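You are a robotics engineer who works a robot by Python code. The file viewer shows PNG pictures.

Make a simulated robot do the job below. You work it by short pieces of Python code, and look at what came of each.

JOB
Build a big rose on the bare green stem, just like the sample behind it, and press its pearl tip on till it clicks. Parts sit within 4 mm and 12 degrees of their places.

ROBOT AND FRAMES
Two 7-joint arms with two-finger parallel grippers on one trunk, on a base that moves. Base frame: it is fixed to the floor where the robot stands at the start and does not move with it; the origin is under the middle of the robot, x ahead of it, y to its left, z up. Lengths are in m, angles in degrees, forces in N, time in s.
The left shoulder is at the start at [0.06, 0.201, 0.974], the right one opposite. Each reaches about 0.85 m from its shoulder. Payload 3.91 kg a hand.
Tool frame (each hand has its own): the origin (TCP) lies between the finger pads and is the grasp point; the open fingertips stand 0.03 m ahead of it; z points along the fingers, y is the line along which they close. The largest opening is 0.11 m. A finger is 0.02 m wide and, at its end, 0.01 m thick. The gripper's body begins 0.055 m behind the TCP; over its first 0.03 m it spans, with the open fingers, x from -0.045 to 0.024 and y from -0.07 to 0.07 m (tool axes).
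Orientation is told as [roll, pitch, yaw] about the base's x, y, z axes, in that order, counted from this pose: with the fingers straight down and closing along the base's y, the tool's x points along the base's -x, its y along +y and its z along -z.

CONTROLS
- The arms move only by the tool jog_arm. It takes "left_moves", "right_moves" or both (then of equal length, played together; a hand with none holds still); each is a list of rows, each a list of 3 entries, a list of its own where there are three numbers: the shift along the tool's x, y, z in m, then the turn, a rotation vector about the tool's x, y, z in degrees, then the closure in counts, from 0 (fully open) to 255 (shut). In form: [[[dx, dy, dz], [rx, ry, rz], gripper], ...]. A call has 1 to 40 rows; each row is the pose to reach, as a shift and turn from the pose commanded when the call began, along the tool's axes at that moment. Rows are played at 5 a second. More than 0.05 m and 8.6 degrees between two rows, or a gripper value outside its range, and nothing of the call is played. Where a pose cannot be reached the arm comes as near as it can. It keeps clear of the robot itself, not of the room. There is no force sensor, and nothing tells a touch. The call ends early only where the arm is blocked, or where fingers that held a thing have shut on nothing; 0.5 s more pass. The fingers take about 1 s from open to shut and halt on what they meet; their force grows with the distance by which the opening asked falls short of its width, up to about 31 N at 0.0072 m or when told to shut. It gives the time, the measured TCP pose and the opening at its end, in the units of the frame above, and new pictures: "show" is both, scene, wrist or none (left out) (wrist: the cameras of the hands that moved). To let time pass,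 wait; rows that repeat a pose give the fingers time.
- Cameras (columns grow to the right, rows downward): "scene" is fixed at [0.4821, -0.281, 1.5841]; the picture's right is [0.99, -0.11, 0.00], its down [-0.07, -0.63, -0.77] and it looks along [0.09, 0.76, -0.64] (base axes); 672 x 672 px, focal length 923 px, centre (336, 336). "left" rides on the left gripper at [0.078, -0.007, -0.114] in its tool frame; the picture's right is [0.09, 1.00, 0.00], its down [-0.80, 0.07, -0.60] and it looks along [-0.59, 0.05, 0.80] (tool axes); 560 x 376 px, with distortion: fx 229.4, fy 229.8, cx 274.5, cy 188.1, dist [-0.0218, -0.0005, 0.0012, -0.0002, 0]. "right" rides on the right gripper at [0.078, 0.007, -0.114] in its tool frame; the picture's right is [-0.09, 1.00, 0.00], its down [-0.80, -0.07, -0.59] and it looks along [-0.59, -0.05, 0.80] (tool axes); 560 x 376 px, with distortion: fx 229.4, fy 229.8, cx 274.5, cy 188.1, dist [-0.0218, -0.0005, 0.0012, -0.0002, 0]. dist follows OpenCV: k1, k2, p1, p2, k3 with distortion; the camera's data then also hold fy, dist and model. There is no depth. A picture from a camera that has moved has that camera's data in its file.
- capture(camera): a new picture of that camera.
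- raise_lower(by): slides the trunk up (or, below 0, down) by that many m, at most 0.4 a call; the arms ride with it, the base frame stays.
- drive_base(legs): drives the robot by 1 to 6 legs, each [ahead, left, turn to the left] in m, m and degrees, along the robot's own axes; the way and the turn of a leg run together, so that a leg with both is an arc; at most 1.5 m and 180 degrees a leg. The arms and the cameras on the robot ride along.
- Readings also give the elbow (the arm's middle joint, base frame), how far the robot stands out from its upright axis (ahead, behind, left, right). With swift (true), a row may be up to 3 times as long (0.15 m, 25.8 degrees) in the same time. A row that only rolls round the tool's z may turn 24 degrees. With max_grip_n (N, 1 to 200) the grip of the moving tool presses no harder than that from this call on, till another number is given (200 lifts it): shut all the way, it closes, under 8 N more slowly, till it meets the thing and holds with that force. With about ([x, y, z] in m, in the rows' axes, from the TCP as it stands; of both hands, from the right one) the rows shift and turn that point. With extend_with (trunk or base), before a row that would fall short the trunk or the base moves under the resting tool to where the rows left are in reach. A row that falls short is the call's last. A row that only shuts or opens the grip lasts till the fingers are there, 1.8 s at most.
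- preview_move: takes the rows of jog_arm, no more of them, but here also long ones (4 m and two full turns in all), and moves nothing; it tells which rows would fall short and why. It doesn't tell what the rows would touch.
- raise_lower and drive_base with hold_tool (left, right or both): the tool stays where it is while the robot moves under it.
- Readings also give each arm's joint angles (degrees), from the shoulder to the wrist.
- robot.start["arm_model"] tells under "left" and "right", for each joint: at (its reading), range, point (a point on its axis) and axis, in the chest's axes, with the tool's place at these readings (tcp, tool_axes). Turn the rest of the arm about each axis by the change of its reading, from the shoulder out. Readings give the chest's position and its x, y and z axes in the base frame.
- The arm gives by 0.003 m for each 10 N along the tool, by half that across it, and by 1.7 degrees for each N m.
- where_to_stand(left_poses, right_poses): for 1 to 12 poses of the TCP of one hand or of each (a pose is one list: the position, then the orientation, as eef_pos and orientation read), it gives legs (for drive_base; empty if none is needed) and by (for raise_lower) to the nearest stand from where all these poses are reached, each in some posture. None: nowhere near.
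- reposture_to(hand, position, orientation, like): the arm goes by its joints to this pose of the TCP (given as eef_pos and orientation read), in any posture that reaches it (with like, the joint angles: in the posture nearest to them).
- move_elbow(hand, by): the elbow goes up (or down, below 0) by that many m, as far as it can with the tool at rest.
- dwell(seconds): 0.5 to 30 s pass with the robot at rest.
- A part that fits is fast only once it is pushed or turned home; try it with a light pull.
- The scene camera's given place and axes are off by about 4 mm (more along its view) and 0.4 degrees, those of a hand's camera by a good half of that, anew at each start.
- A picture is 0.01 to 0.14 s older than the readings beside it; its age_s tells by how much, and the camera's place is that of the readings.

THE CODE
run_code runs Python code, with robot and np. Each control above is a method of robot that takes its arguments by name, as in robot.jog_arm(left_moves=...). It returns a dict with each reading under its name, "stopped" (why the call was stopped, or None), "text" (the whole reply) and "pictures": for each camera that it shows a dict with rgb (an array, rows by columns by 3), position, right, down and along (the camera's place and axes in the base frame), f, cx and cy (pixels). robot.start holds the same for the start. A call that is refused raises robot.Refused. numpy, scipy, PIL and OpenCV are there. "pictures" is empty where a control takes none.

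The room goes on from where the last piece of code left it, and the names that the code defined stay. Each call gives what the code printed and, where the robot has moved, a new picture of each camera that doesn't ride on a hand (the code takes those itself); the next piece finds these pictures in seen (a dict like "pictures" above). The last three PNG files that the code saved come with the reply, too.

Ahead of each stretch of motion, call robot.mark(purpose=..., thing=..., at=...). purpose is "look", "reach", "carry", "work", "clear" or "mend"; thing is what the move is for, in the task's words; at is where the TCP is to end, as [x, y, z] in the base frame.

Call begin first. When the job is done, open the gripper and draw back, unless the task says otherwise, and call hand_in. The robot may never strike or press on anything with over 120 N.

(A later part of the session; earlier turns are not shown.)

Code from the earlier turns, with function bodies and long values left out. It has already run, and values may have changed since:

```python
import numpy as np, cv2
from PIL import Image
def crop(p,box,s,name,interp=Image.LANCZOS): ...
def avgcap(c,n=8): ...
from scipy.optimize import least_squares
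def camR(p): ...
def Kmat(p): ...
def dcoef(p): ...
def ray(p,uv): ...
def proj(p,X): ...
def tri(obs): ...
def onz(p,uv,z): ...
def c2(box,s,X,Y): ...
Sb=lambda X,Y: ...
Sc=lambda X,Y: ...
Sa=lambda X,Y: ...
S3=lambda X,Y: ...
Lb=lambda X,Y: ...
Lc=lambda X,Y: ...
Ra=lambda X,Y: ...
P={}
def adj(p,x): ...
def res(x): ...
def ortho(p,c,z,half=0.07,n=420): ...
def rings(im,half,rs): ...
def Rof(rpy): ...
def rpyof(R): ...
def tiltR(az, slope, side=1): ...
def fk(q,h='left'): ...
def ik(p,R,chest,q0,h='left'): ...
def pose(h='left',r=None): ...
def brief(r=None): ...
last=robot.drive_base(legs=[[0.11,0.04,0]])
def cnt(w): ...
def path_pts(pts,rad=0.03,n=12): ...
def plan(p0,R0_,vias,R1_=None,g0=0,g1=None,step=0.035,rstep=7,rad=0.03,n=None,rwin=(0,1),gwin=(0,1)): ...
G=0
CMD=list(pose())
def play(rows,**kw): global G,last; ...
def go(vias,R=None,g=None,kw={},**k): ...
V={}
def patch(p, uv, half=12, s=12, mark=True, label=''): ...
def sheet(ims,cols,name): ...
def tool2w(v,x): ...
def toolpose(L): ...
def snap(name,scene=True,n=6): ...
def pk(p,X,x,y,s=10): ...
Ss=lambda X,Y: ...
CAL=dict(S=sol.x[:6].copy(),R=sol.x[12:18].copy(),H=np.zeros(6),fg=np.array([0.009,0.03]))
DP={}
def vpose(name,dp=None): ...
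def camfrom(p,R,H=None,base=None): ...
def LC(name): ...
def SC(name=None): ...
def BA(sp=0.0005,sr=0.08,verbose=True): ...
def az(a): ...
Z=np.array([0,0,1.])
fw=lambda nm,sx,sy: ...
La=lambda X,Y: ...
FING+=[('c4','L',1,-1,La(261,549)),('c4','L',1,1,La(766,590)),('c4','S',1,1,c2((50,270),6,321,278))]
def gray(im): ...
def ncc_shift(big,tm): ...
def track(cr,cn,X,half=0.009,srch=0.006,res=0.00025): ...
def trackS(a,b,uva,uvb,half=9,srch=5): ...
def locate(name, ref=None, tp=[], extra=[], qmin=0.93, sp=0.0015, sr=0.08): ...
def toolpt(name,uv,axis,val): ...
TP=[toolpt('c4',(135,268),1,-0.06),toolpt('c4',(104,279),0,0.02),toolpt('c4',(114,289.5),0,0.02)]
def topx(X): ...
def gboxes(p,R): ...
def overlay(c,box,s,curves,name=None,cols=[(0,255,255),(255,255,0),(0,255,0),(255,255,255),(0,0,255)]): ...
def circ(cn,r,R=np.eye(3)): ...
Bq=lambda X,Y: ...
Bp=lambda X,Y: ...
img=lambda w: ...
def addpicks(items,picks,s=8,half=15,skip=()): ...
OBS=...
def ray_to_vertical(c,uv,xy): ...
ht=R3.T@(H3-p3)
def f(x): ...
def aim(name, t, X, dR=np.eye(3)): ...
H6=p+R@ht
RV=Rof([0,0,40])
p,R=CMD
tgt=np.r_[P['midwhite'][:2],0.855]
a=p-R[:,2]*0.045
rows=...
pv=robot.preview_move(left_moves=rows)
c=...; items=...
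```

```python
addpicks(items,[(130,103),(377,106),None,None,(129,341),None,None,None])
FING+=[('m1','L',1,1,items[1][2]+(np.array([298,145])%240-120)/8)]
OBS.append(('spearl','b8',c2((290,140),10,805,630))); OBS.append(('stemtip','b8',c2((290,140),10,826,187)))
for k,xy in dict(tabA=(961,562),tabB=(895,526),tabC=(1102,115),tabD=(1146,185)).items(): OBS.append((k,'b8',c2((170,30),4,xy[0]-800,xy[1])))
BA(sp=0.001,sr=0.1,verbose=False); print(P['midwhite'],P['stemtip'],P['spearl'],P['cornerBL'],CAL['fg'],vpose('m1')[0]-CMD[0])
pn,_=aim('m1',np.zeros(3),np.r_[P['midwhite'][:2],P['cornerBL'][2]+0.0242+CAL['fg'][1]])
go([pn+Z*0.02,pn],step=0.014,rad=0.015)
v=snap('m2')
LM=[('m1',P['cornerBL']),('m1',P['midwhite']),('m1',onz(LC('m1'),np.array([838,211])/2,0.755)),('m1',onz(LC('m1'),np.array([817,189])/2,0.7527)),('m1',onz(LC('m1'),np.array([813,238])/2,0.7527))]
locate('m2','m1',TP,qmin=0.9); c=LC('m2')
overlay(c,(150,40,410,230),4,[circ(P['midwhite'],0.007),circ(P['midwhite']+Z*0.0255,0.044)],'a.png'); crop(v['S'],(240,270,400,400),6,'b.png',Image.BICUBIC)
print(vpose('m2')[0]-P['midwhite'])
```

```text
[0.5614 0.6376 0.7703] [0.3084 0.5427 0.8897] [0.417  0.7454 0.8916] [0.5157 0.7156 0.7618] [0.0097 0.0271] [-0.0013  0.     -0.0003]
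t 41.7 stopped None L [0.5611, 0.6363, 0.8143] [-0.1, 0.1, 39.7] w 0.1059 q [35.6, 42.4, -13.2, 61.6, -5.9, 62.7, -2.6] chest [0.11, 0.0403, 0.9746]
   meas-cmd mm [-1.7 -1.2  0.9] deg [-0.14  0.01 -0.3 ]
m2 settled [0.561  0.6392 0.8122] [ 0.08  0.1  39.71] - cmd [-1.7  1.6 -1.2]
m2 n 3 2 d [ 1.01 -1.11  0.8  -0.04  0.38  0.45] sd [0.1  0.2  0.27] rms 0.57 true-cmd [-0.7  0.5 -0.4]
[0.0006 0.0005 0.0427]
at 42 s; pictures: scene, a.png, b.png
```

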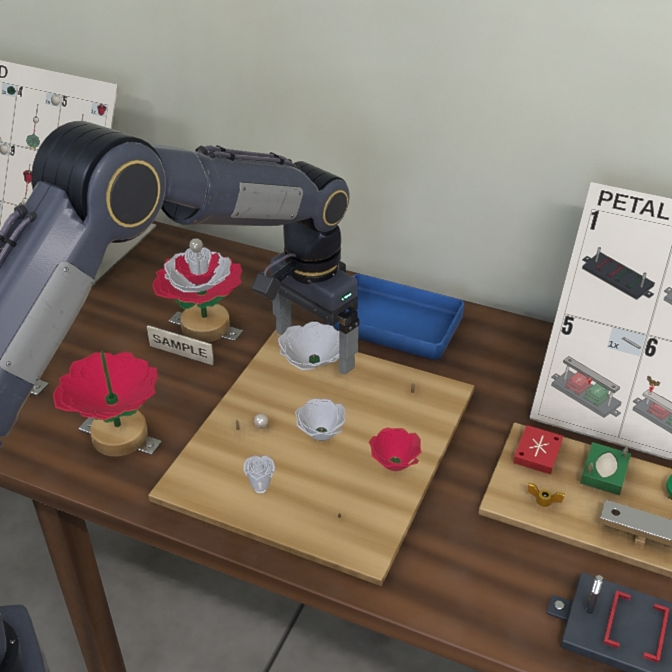

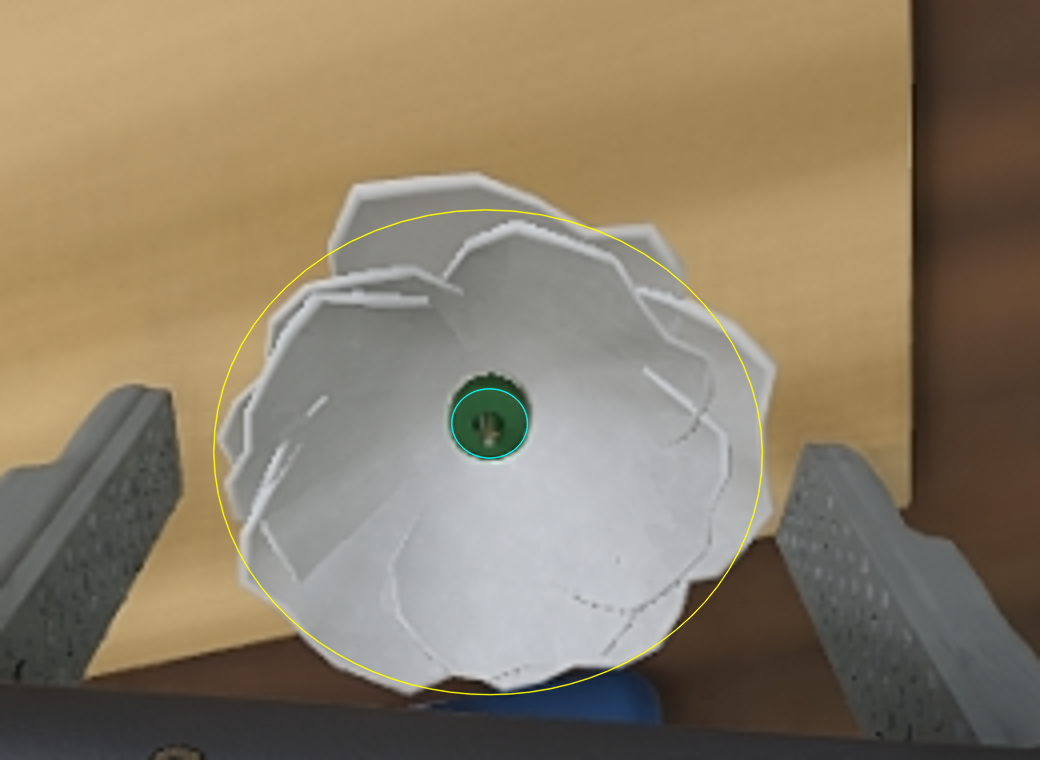

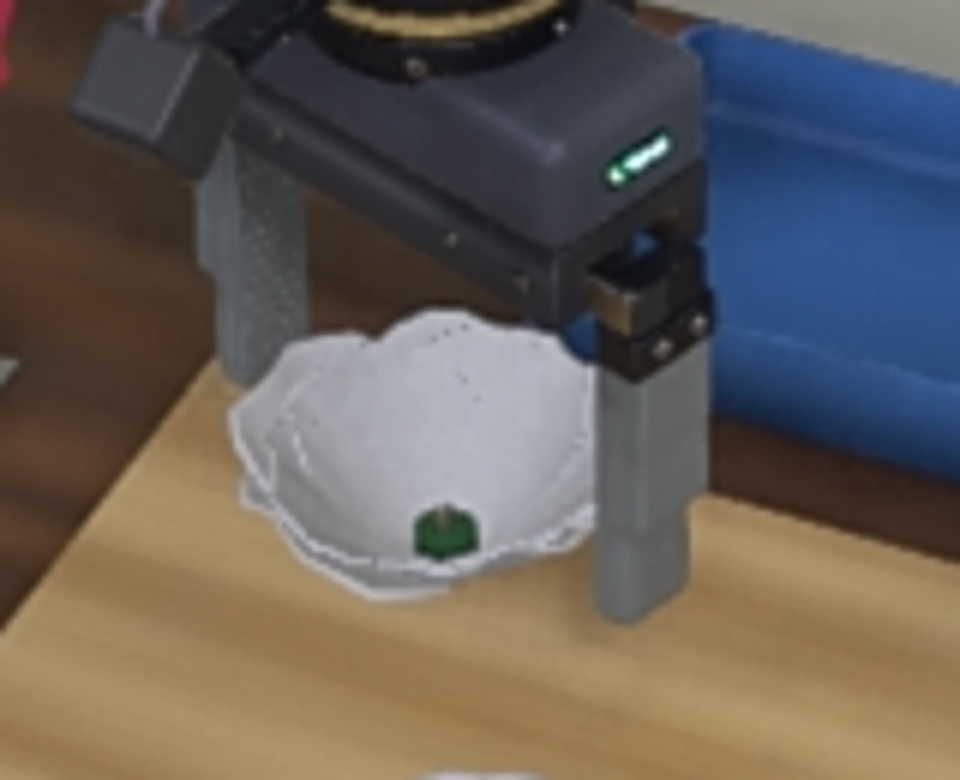

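```python
play([[[0,0,0],[0,0,0],255]],max_grip_n=12)
v=snap('m3'); locate('m3','m2',TP,qmin=0.9); c=LC('m3')
overlay(c,(150,40,410,230),4,[circ(P['midwhite'],0.007),circ(P['midwhite']+Z*0.0255,0.044)],'a.png'); crop(v['S'],(240,270,400,400),6,'b.png',Image.BICUBIC)
print(vpose('m3')[0]-P['midwhite'])
```

```text
t 43.8 stopped None L [0.5601, 0.6375, 0.8154] [-0.2, 0.0, 40.3] w 0.0791 q [35.5, 42.2, -13.3, 61.9, -5.8, 62.5, -2.1] chest [0.11, 0.0403, 0.9746]
   meas-cmd mm [-2.7 -0.   2. ] deg [-0.15 -0.13  0.3 ]
m3 settled [0.562  0.6369 0.8143] [ 0.04  0.   40.24] - cmd [-0.7 -0.7  1. ]
m3 n 4 3 d [-0.48  0.16 -0.8  -1.22  0.49 -0.61] sd [0.11 0.23 0.28] rms 1.09 true-cmd [-1.2 -0.5  0.2]
[ 0.0001 -0.0005  0.0432]
at 44 s; pictures: scene, a.png, b.png
```

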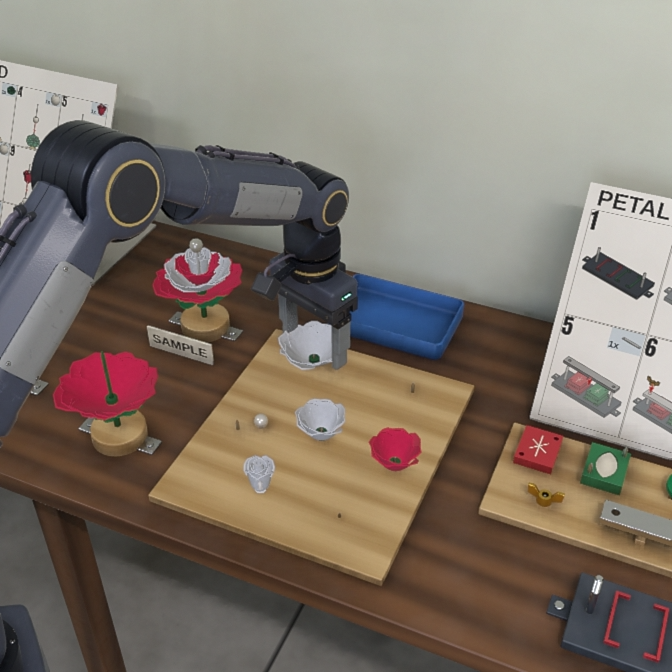

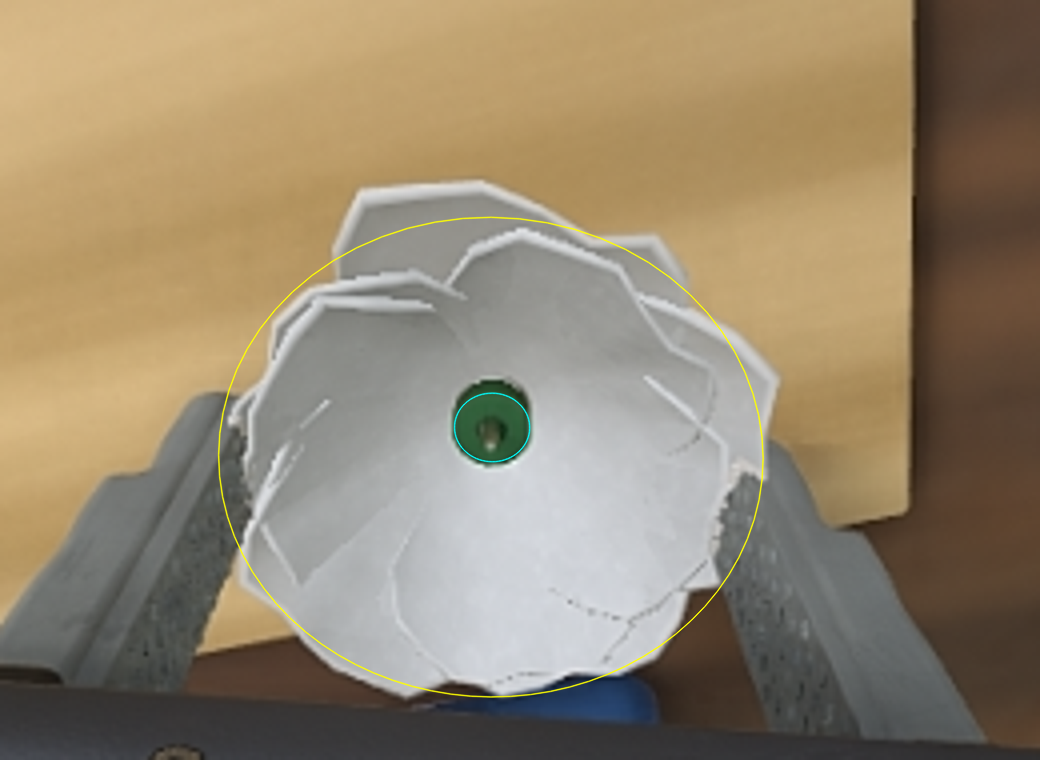

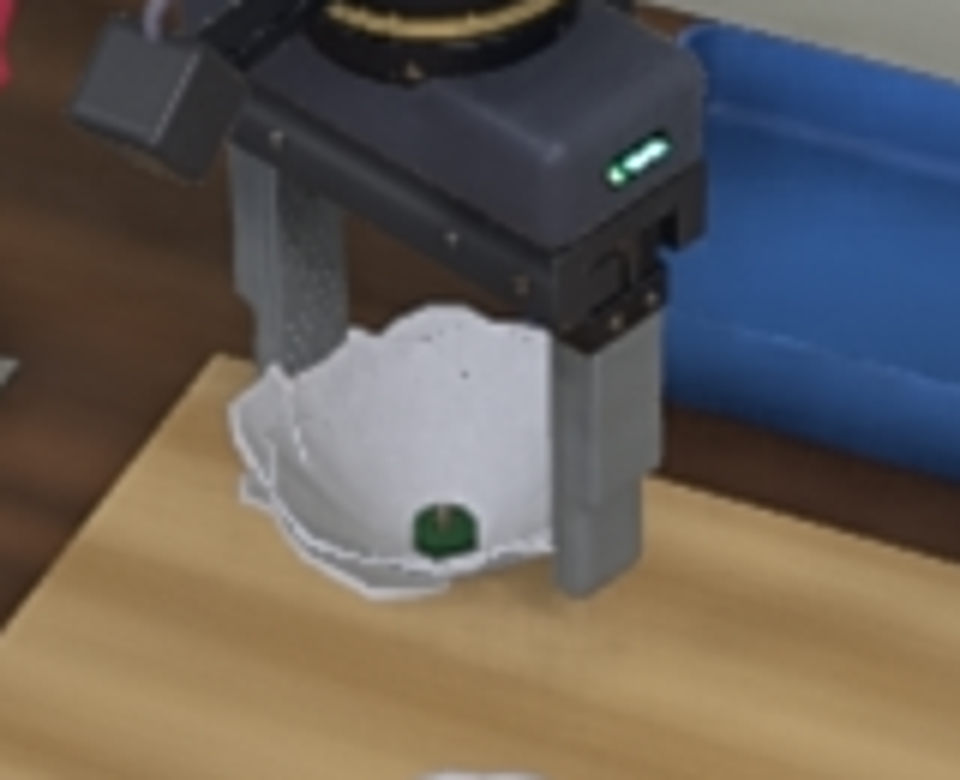

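```python
def carry(tgt,top=0.025,R1_=None,rad=[0.09,0.04]):
    p,R=CMD
    lift=[[(R.T@(Z*h)).tolist(),[0,0,0],255] for h in [0.003,0.009,0.02]]
    rows=plan(p+Z*0.02,R,[np.r_[p[:2],tgt[2]+top],tgt+Z*top,tgt],R1_,255,rad=rad,rwin=(0.1,0.8))
    for r_ in rows: r_[0]=(np.array(r_[0])+R.T@(Z*0.02)).tolist()
    rows=lift+rows; pv=robot.preview_move(left_moves=rows); print(len(rows),pv['text'])
    assert 'every row' in pv['text']; return play(rows)
ST=P['stemtip']; p3,R3=vpose('m3'); ht=R3.T@(P['midwhite']-p3); print(ht)
tgt=ST+Z*(0.0086+0.007)-CMD[1]@ht+[0.0012,0,0.0005]
robot.mark(purpose='carry',thing='larger white petal cup',at=(tgt-Z*0.076).round(4).tolist())
carry(tgt); v=snap('m4')
c4=LC('c4')
LMS=[('c4',P[k]) for k in ['tabB','tabC','tabD','cornerFL','cornerFR']]
LMS+=[('c4',onz(c4,np.array(uv)/2,z+P['tabA'][2])) for uv,z in [((638,110),0.001),((832,90),0.001),((811,72),0),((813,118),0),((1052,248),0.009),((164,303),0.01)]]
LM=LMS; p,R=locate('m4'); c=LC('m4'); cs=SC('m4'); Hw=p+R@ht; print((Hw-ST)*1000)
sheet([patch(c,proj(c,Hw)[0],15,10,label='hole'),patch(cs,proj(cs,Hw)[0],15,10,label='hole S')],2,'b.png')
overlay(c,(150,40,410,230),4,[circ(Hw,0.007),circ(Hw+Z*0.0255,0.044)],'a.png'); crop(v['S'],(30,270,200,460),5,'c.png',Image.BICUBIC)
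```

```text
[-0.0003  0.0005  0.0432]
18 every row is in reach
t 47.8 stopped None L [0.3072, 0.5425, 0.9502] [-0.1, 0.0, 40.3] w 0.0791 q [34.1, -8.5, -21.1, 109.2, -15.9, 62.8, -9.9] chest [0.1089, 0.0406, 0.9731]
   meas-cmd mm [-2.4  0.4  1.2] deg [-0.08 -0.06  0.3 ]
m4 settled [0.3077 0.5424 0.9491] [ 0.03 -0.   40.21] - cmd [-2.   0.3  0.1]
m4 n 5 0 d [ 0.12 -0.5   0.14 -0.55  0.05  0.32] sd [0.29 0.3  0.22] rms 0.49 true-cmd [-1.8 -0.2  0.3]
[-0.6583 -0.2079 16.3632]
at 48 s; pictures: scene, b.png, a.png, c.png
```

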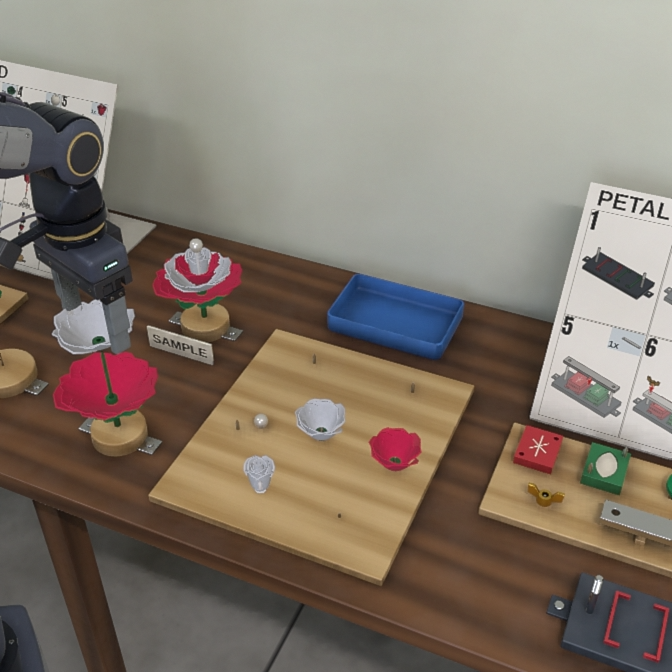

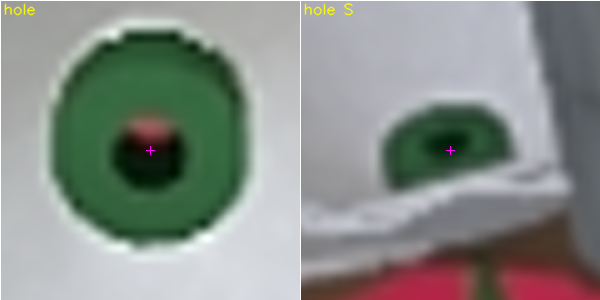

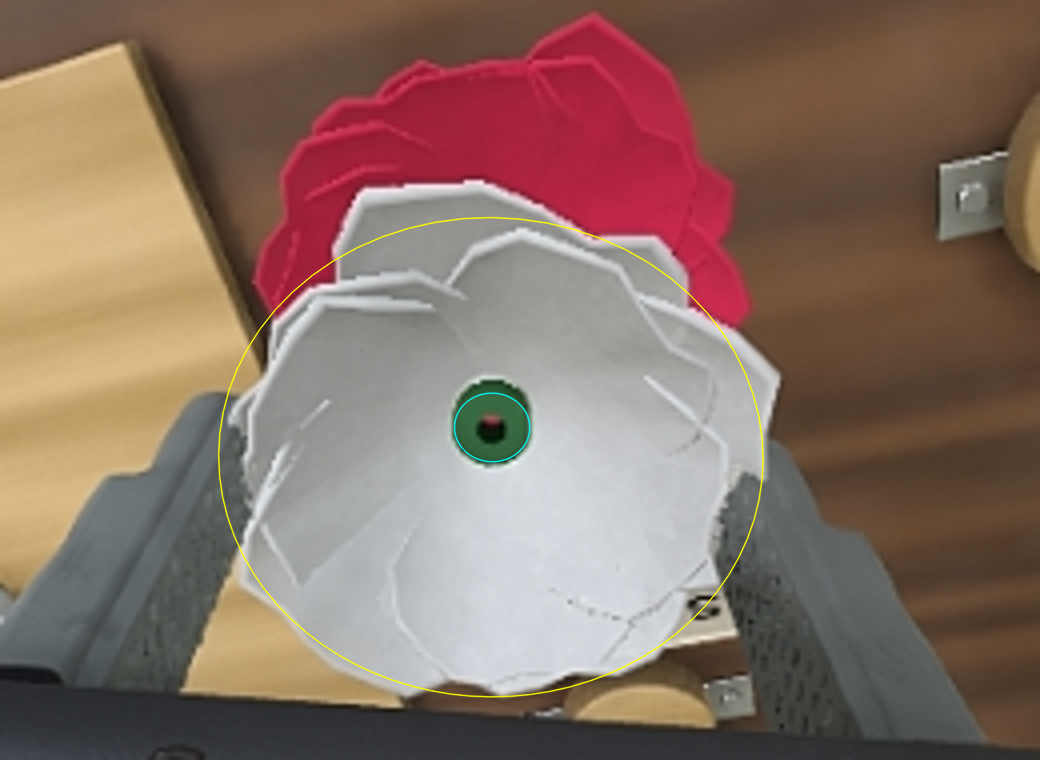

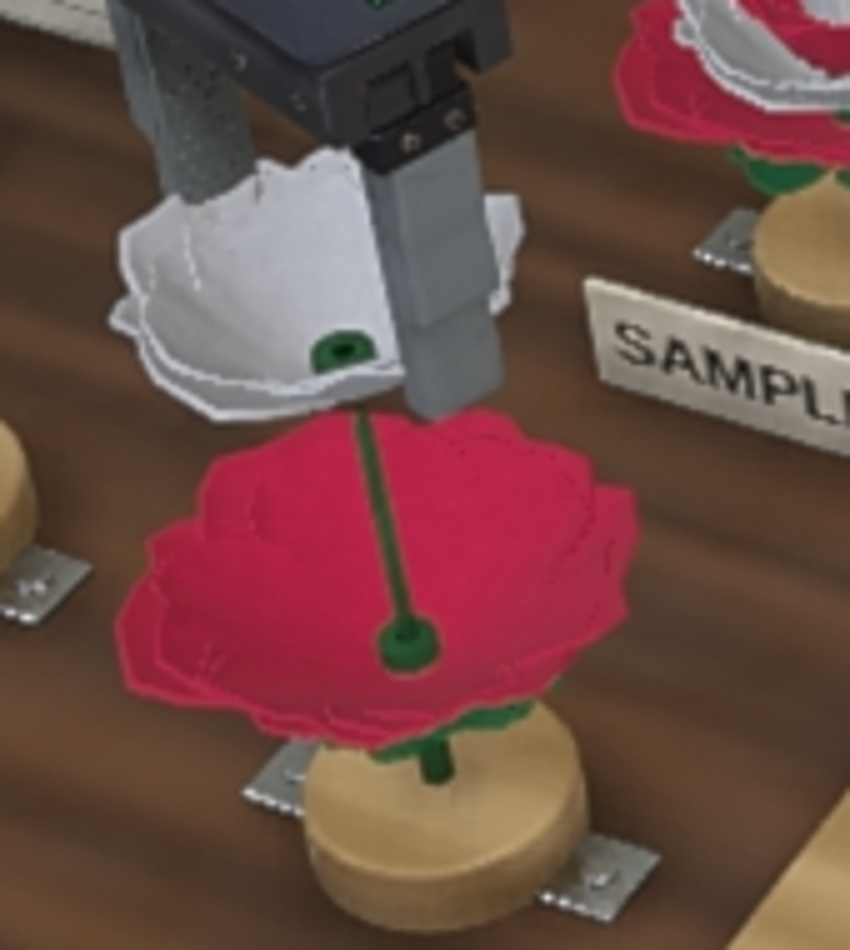

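```python
Ht,e=tri([(c,pk(c,Hw,149,153)),(cs,pk(cs,Hw,447,143))]); print((Ht-ST)*1000,e)
d=ST-(Ht+Hw)/2; p=CMD[0]+[d[0],d[1],0]
go([p-Z*0.004,p-Z*0.022],step=0.005,rad=0.002)
v=snap('m5'); p,R=locate('m5','m4',TP); c=LC('m5'); cs=SC('m5'); Hw=p+R@ht; print((Hw-ST)*1000)
sheet([patch(c,proj(c,Hw)[0],15,10,label='hole'),patch(cs,proj(cs,Hw)[0],15,10,label='hole S')],2,'b.png')
overlay(c,(150,40,410,230),4,[circ(Hw,0.007),circ(Hw+Z*0.0255,0.044)],'a.png');
```

```text
[-0.8147 -0.4703 17.5852] [array([-0. ,  0.1]), array([-0.,  0.])]
t 49.4 stopped None L [0.3072, 0.5429, 0.9276] [-0.2, 0.0, 40.3] w 0.0791 q [34.5, -6.3, -22.3, 111.2, -15.2, 58.4, -10.7] chest [0.1089, 0.0406, 0.9731]
   meas-cmd mm [-3.2  0.4  0.6] deg [-0.15 -0.13  0.3 ]
m5 settled [0.3078 0.5427 0.9279] [ 0.01  0.03 40.19] - cmd [-2.6  0.3  0.9]
m5 n 4 2 d [ 0.49 -0.46 -0.31 -0.54 -0.47  0.37] sd [0.15 0.19 0.16] rms 0.47 true-cmd [-2.1 -0.2  0.6]
[-0.1745  0.1139 -5.3328]
at 49 s; pictures: scene, b.png, a.png
```

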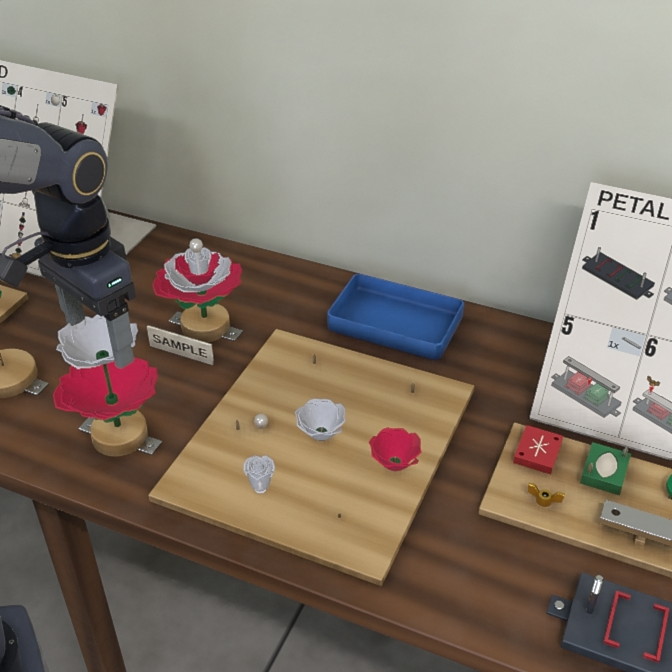

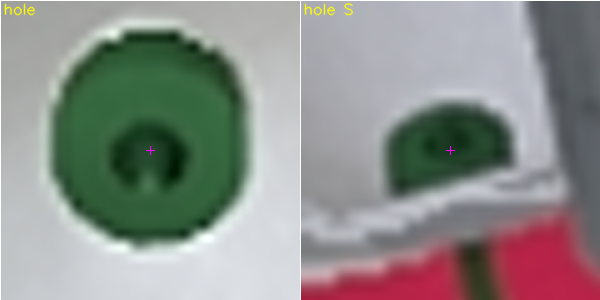

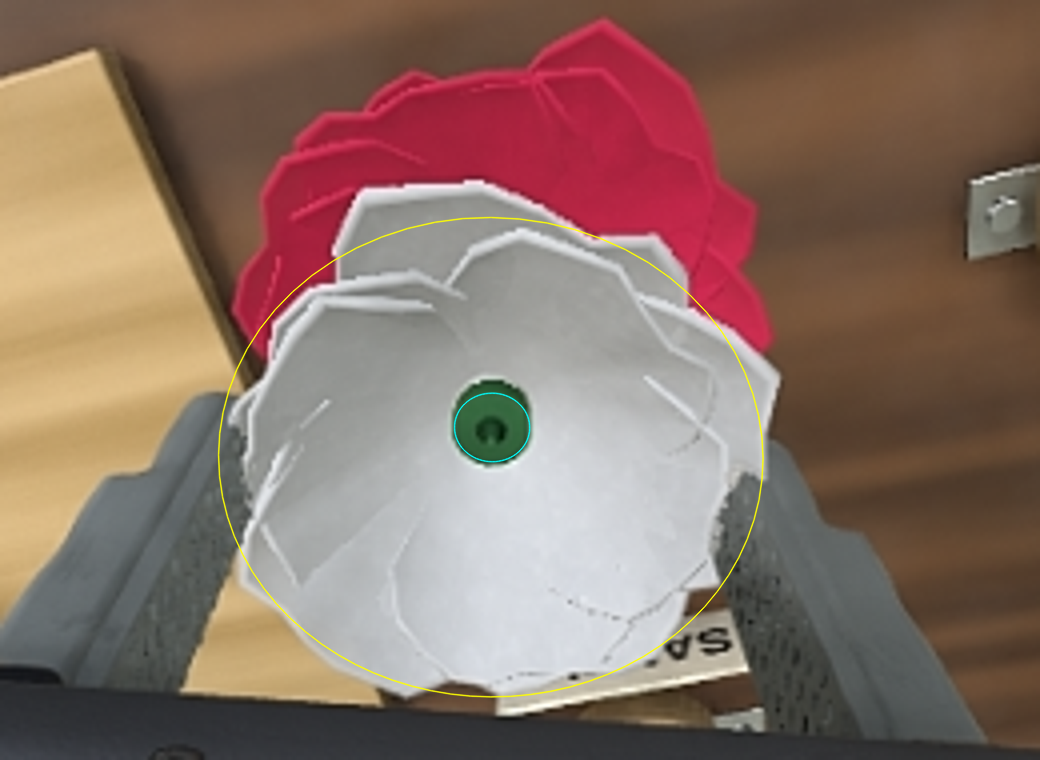

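```python
go([CMD[0]-Z*0.056],step=0.014)
assert not last['stopped']
v=snap('m6'); p,R=locate('m6','m5',TP); Hw=p+R@ht; print(Hw)
ims=[overlay(LC('m6'),(170,30,380,220),3,[circ(Hw,0.007)])]
robot.mark(purpose='clear',thing='larger white petal cup',at=[round(CMD[0][0],4),round(CMD[0][1],4),0.94])
play([[[0,0,0],[0,0,0],int(cnt(0.097))]],max_grip_n=200)
v=snap('m7'); locate('m7','m6',TP); ims.append(overlay(LC('m7'),(170,30,380,220),3,[circ(Hw,0.007)])); sheet(ims,2,'c.png')
assert last['left_gripper_width']>0.09
tgt=np.r_[P['smallred'][:2],0.852]+[0.001,0,0]; p=CMD[0]
robot.mark(purpose='reach',thing='small red petal cup',at=[*tgt[:2].round(4).tolist(),0.815])
go([np.r_[p[:2],0.95],np.r_[tgt[:2],0.92],tgt],None,cnt(0.076),rad=[0.035,0.06],gwin=(0.3,0.6))
v=snap('s1'); c=LC('s1')
crop(v['L'],(0,0,560,376),2,'a.png',Image.BICUBIC)
items=[(k,'s1',proj(c,P[k])[0]) for k in ['smallred','srpin','cornerFR','pearl','budhole']]
sheet([patch(img(w),uv,15,8,label=k+' '+w) for k,w,uv in items],5,'b.png')
```

```text
t 50.8 stopped None L [0.3077, 0.5433, 0.8716] [-0.1, 0.0, 40.3] w 0.0791 q [36.1, 0.7, -25.0, 115.5, -12.5, 46.9, -13.7] chest [0.109, 0.0407, 0.9731]
   meas-cmd mm [-2.7  0.8  0.6] deg [-0.08 -0.06  0.3 ]
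m6 settled [0.309  0.5441 0.8718] [-0.01  0.07 40.24] - cmd [-1.4  1.6  0.8]
m6 n 5 1 d [-0.13 -1.24 -0.16 -0.23  0.04 -0.41] sd [0.15 0.17 0.15] rms 0.61 true-cmd [-1.5  0.4  0.7]
[0.3088 0.5434 0.8285]
t 51.6 stopped None L [0.3078, 0.542, 0.8716] [-0.1, 0.0, 40.3] w 0.097 q [36.0, 0.7, -25.0, 115.6, -12.6, 46.8, -13.5] chest [0.1089, 0.0406, 0.9731]
   meas-cmd mm [-2.6 -0.5  0.6] deg [-0.08 -0.06  0.3 ]
m7 settled [0.3091 0.5418 0.8711] [ 0.05  0.1  40.19] - cmd [-1.3 -0.6  0.1]
m7 n 4 2 d [ 0.17  0.26  0.29 -0.67 -0.31  0.38] sd [0.14 0.17 0.15] rms 0.8 true-cmd [-1.1 -0.4  0.4]
t 55.5 stopped None L [0.637, 0.4416, 0.8542] [-0.1, 0.1, 39.9] w 0.076 q [16.6, 37.1, -3.7, 75.6, -18.8, 61.7, 28.7] chest [0.1107, 0.0397, 0.9739]
   meas-cmd mm [-1.1  0.2  2.2] deg [-0.14  0.01 -0.1 ]
s1 settled [0.6367 0.4418 0.8533] [ 0.03  0.   39.98] - cmd [-1.4  0.4  1.3]
at 55 s; pictures: scene, c.png, a.png, b.png
```

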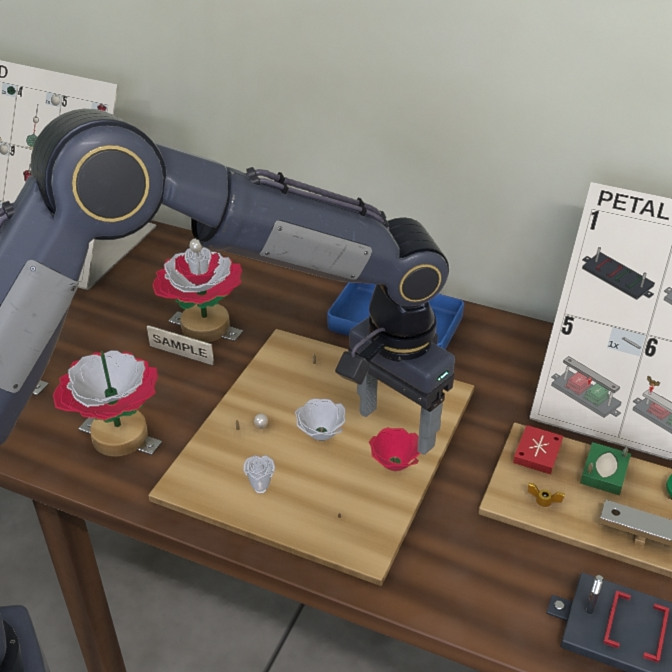

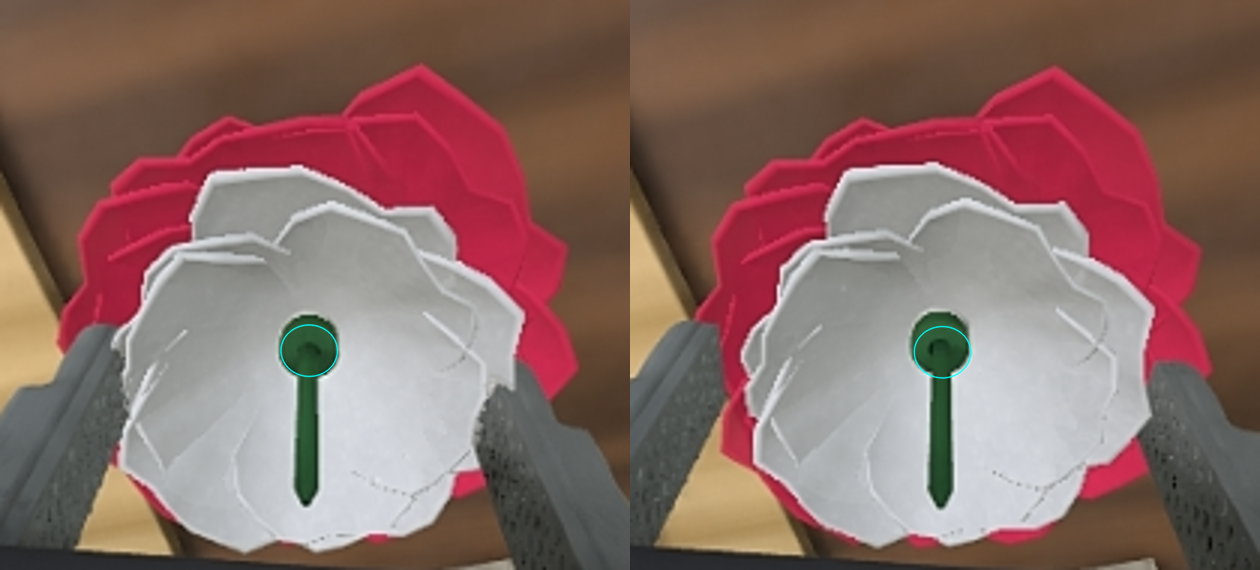

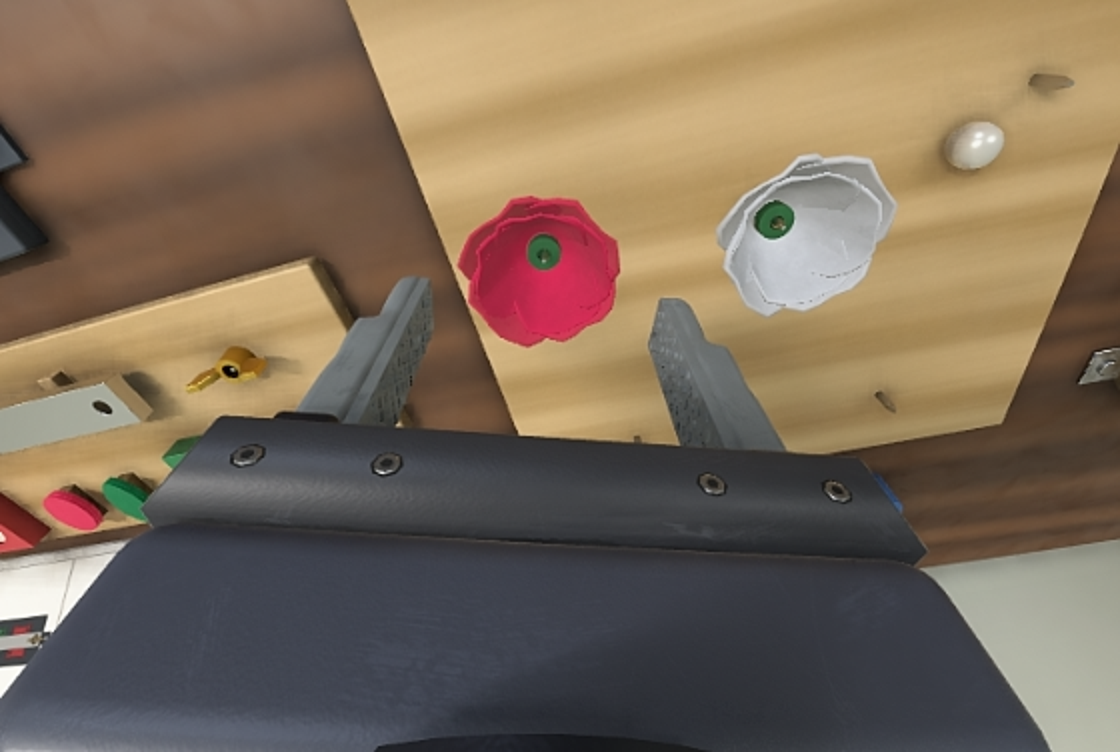

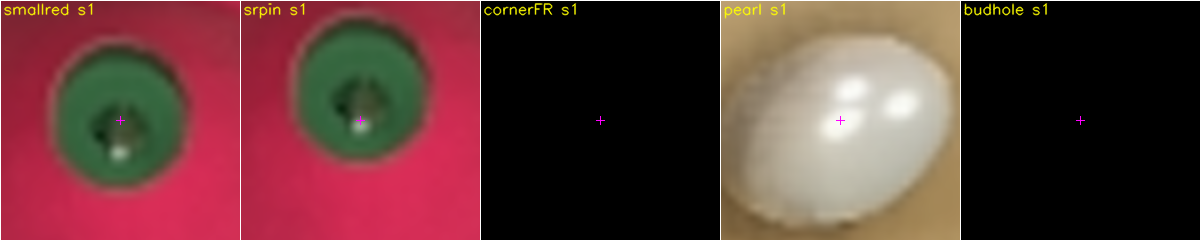

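```python
addpicks(items,[(119,125),(360,126),None,(837,128),None]); OBS.append(('cornerBL','s1',np.array([1003,422])/2))
def locate_obs(name):
    ob=[(P[k],uv) for k,w,uv in OBS if w==name]
    def f(d):
        cc=camfrom(*vpose(name,d)); return np.r_[d[:3]/0.001,d[3:]/np.radians(0.08),np.concatenate([(proj(cc,X)[0]-uv)/0.3 for X,uv in ob])]
    s=least_squares(f,np.zeros(6),x_scale=0.001,loss='soft_l1'); DP[name]=s.x; print(name,(s.x*1000).round(2),s.fun[6:].round(1))
locate_obs('s1')
ZB=P['cornerBL'][2]
pn,_=aim('s1',np.zeros(3),np.r_[P['smallred'][:2],ZB+0.0255+CAL['fg'][1]])
rows=plan(*CMD,[pn+Z*0.02,pn],g0=G,step=0.014,rad=0.015); rows+=[rows[-1],[rows[-1][0],rows[-1][1],255]]
play(rows,max_grip_n=12)
v=snap('s2'); c1_=LC('s1')
LM=[('s1',onz(c1_,np.array(uv)/2,z)) for uv,z in [((778,221),0.7704),((310,258),0.762),((230,370),0.77),((30,160),0.76)]]+[('s1',P['pearl'])]
locate('s2','s1',TP,qmin=0.88); c=LC('s2')
overlay(c,(150,40,410,230),4,[circ(P['smallred'],0.007),circ(P['smallred']+Z*0.027,0.03)],'a.png'); crop(v['S'],(320,370,480,500),6,'b.png',Image.BICUBIC)
print(vpose('s2')[0]-P['smallred'])
```

```text
s1 [-0.44 -0.47  0.    0.39 -0.01 -0.47] [ 0.4  0.2 -0.  -0.2 -0.2 -0.9 -0.3  2.2]
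t 58.2 stopped None L [0.6379, 0.4409, 0.8149] [-0.2, 0.2, 39.9] w 0.0524 q [17.7, 40.7, -4.2, 76.7, -18.9, 56.8, 28.9] chest [0.1108, 0.0398, 0.9739]
   meas-cmd mm [-1.1 -0.6  1.9] deg [-0.28  0.02 -0.1 ]
s2 settled [0.6378 0.4411 0.8141] [ 0.12  0.16 40.04] - cmd [-1.2 -0.4  1.1]
s2 n 4 1 d [ 0.09  0.03  0.09 -1.99 -1.56 -0.79] sd [0.19 0.16 0.14] rms 1.29 true-cmd [-1.1 -0.4  1.2]
[ 0.0007 -0.0003  0.044 ]
at 58 s; pictures: scene, a.png, b.png
```

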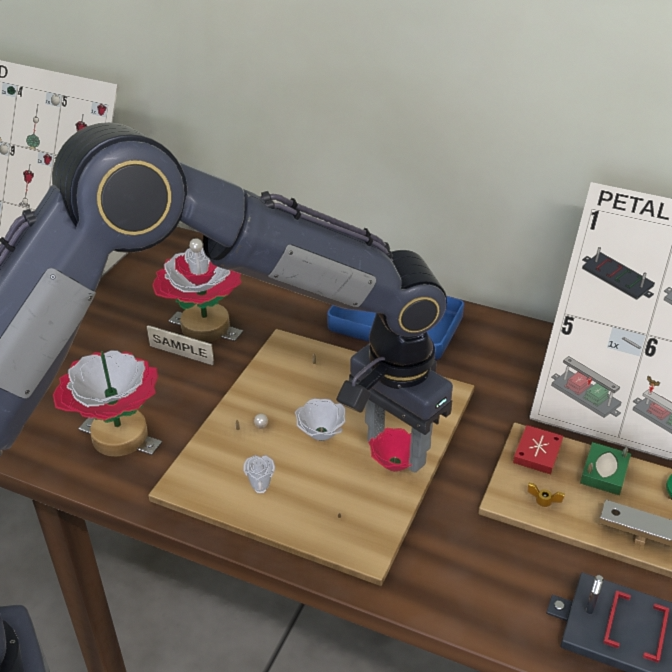

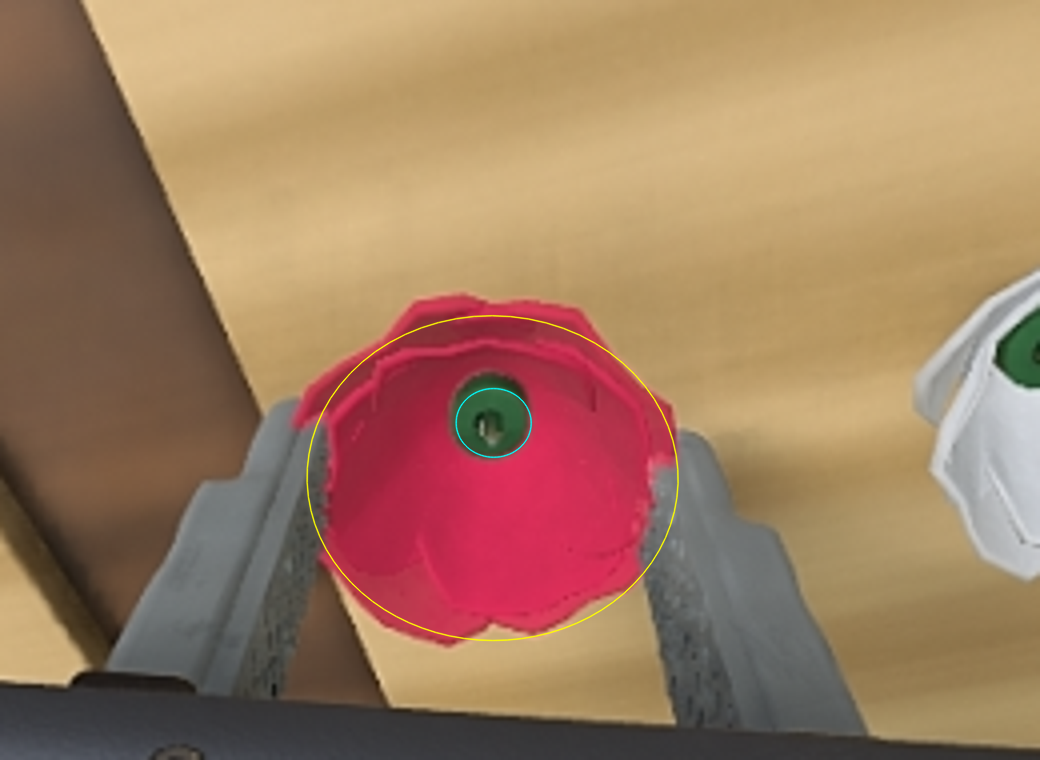

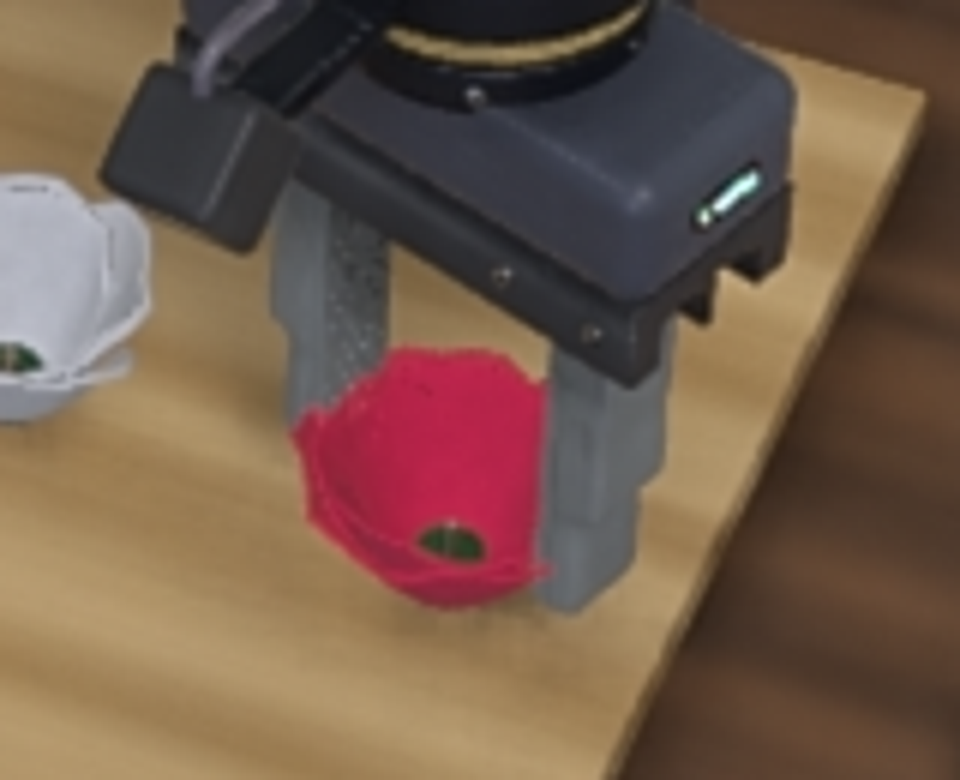

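```python
def tool_from_px(uv,z):
    cc=camfrom(np.zeros(3),np.eye(3)); return onz(cc,uv,z)
ht=tool_from_px(c2((150,40),4,488,422),0.0438); print(ht)
tgt=ST+Z*(0.0086+0.006)-CMD[1]@ht+[0.002,0.0002,0]
robot.mark(purpose='carry',thing='small red petal cup',at=(tgt-Z*0.068).round(4).tolist())
carry(tgt); v=snap('s3')
LMS=[('m4',X) for _,X in LMS if np.linalg.norm(X[:2]-ST[:2])>0.09]
LM=LMS; p,R=locate('s3','m4',TP); c=LC('s3'); cs=SC('s3'); Hw=p+R@ht; print((Hw-ST)*1000)
sheet([patch(c,proj(c,Hw)[0],15,10,label='hole'),patch(cs,proj(cs,Hw)[0],15,10,label='hole S')],2,'b.png')
overlay(c,(150,40,410,230),4,[circ(Hw,0.007),circ(Hw+Z*0.027,0.03)],'a.png'); crop(v['S'],(30,270,200,460),5,'c.png',Image.BICUBIC)
```

```text
[ 0.0005 -0.0003  0.0438]
21 every row is in reach
t 63.0 stopped None L [0.3088, 0.5435, 0.9486] [-0.1, 0.2, 39.9] w 0.0524 q [32.4, -8.2, -22.6, 108.9, -16.1, 62.8, -9.9] chest [0.1091, 0.0394, 0.9732]
   meas-cmd mm [-1.8  0.1  0.5] deg [-0.21  0.09 -0.1 ]
s3 settled [0.3084 0.5436 0.9476] [-0.07  0.15 39.98] - cmd [-2.2  0.1 -0.5]
s3 n 6 1 d [ 0.5  -0.32  0.63  1.24 -0.21  0.43] sd [0.16 0.24 0.19] rms 0.72 true-cmd [-1.7 -0.2  0.2]
[ 0.2652 -0.0569 14.7514]
at 63 s; pictures: scene, b.png, a.png, c.png
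```

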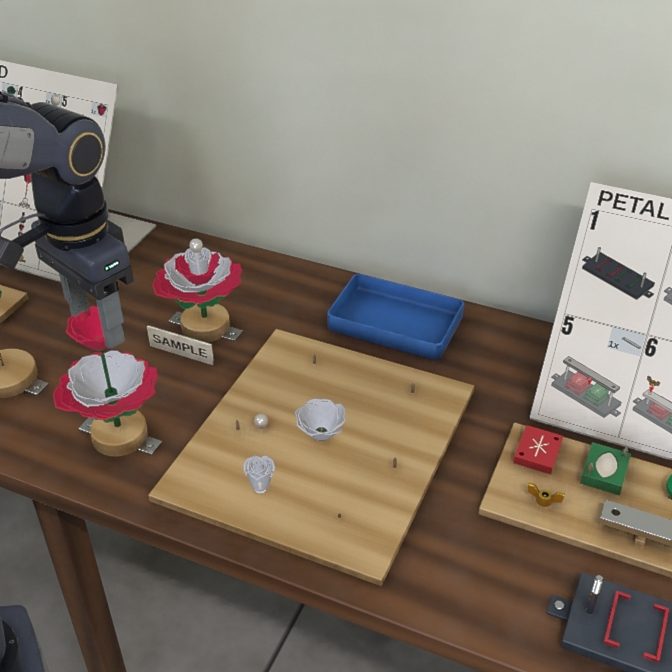

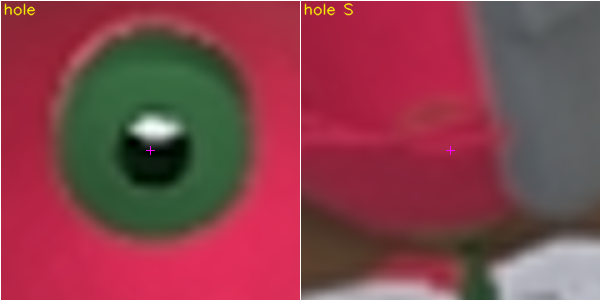

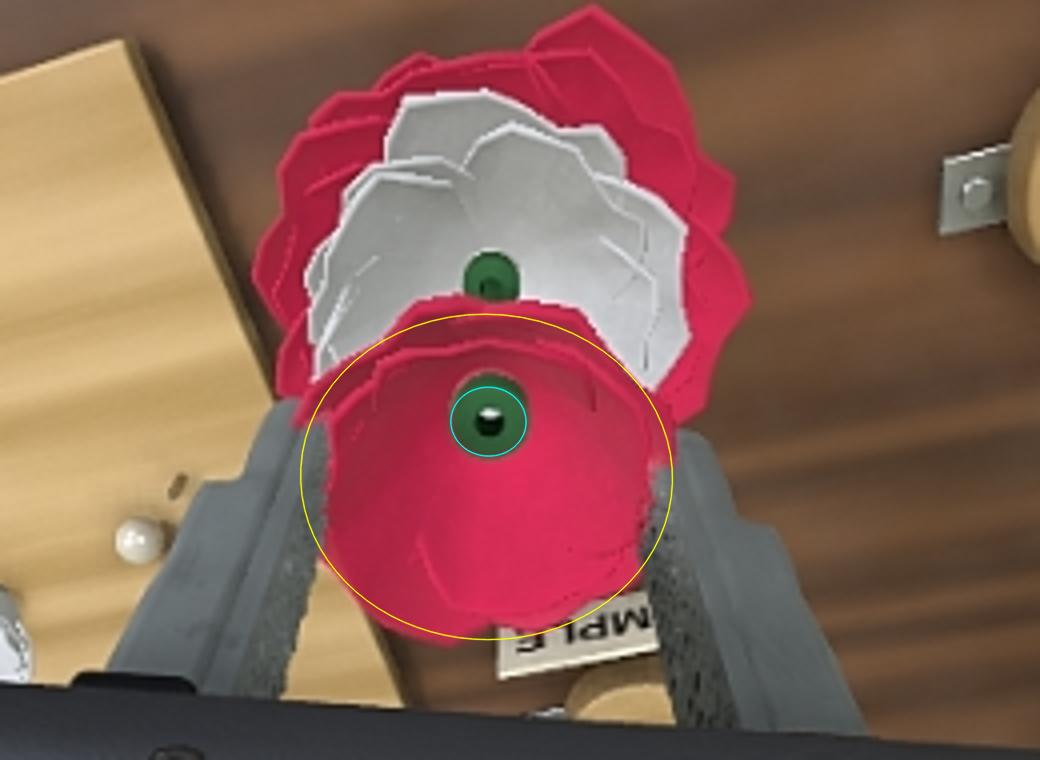

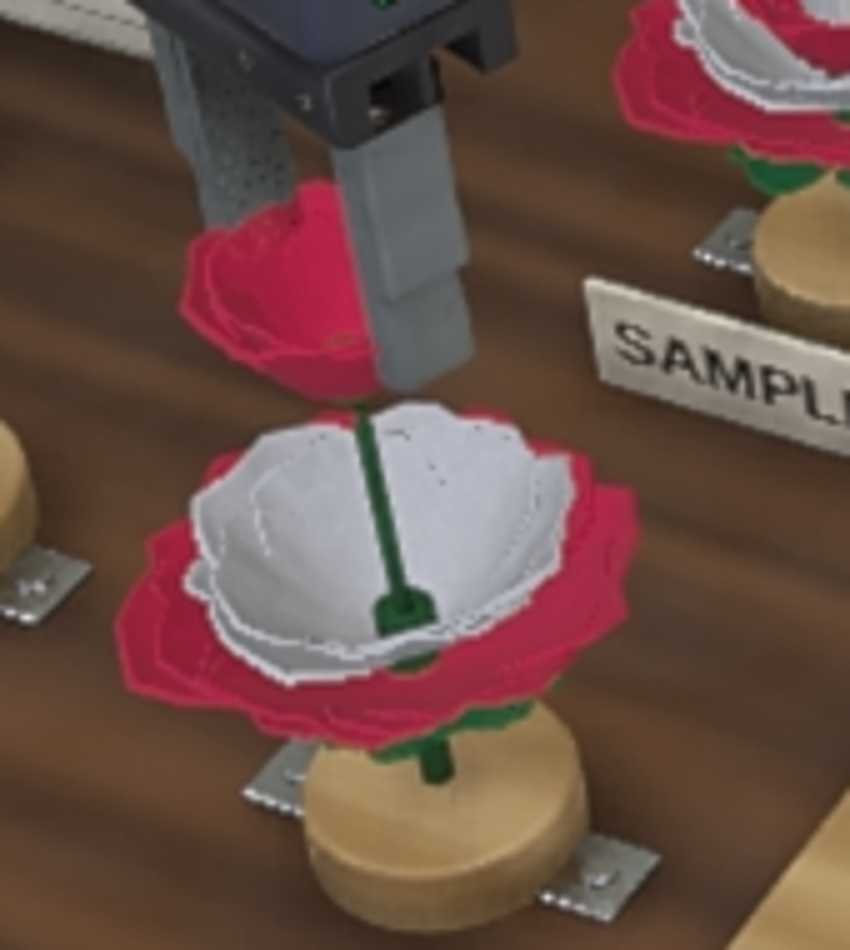

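```python
go([CMD[0]-Z*0.021],step=0.005)
v=snap('s4'); p,R=locate('s4','s3',TP); c=LC('s4'); Hw=p+R@ht; print((Hw-ST)*1000)
sheet([patch(c,proj(c,Hw)[0],15,20,False),patch(c,proj(c,Hw)[0],75,4,False)],2,'b.png')
```

```text
t 64.6 stopped None L [0.3084, 0.5434, 0.9263] [-0.2, 0.2, 39.9] w 0.0524 q [32.9, -6.2, -23.8, 111.0, -15.4, 58.6, -10.9] chest [0.1092, 0.0394, 0.9732]
   meas-cmd mm [-2.2 -0.  -0.8] deg [-0.28  0.02 -0.1 ]
s4 settled [0.3091 0.5432 0.9287] [ 0.02  0.17 39.99] - cmd [-1.5 -0.3  1.6]
s4 n 4 2 d [-0.73 -0.22 -0.85  0.27 -0.68  0.78] sd [0.13 0.19 0.17] rms 0.3 true-cmd [-2.2 -0.5  0.7]
[-0.2563 -0.3439 -5.6567]
at 65 s; pictures: scene, b.png
```

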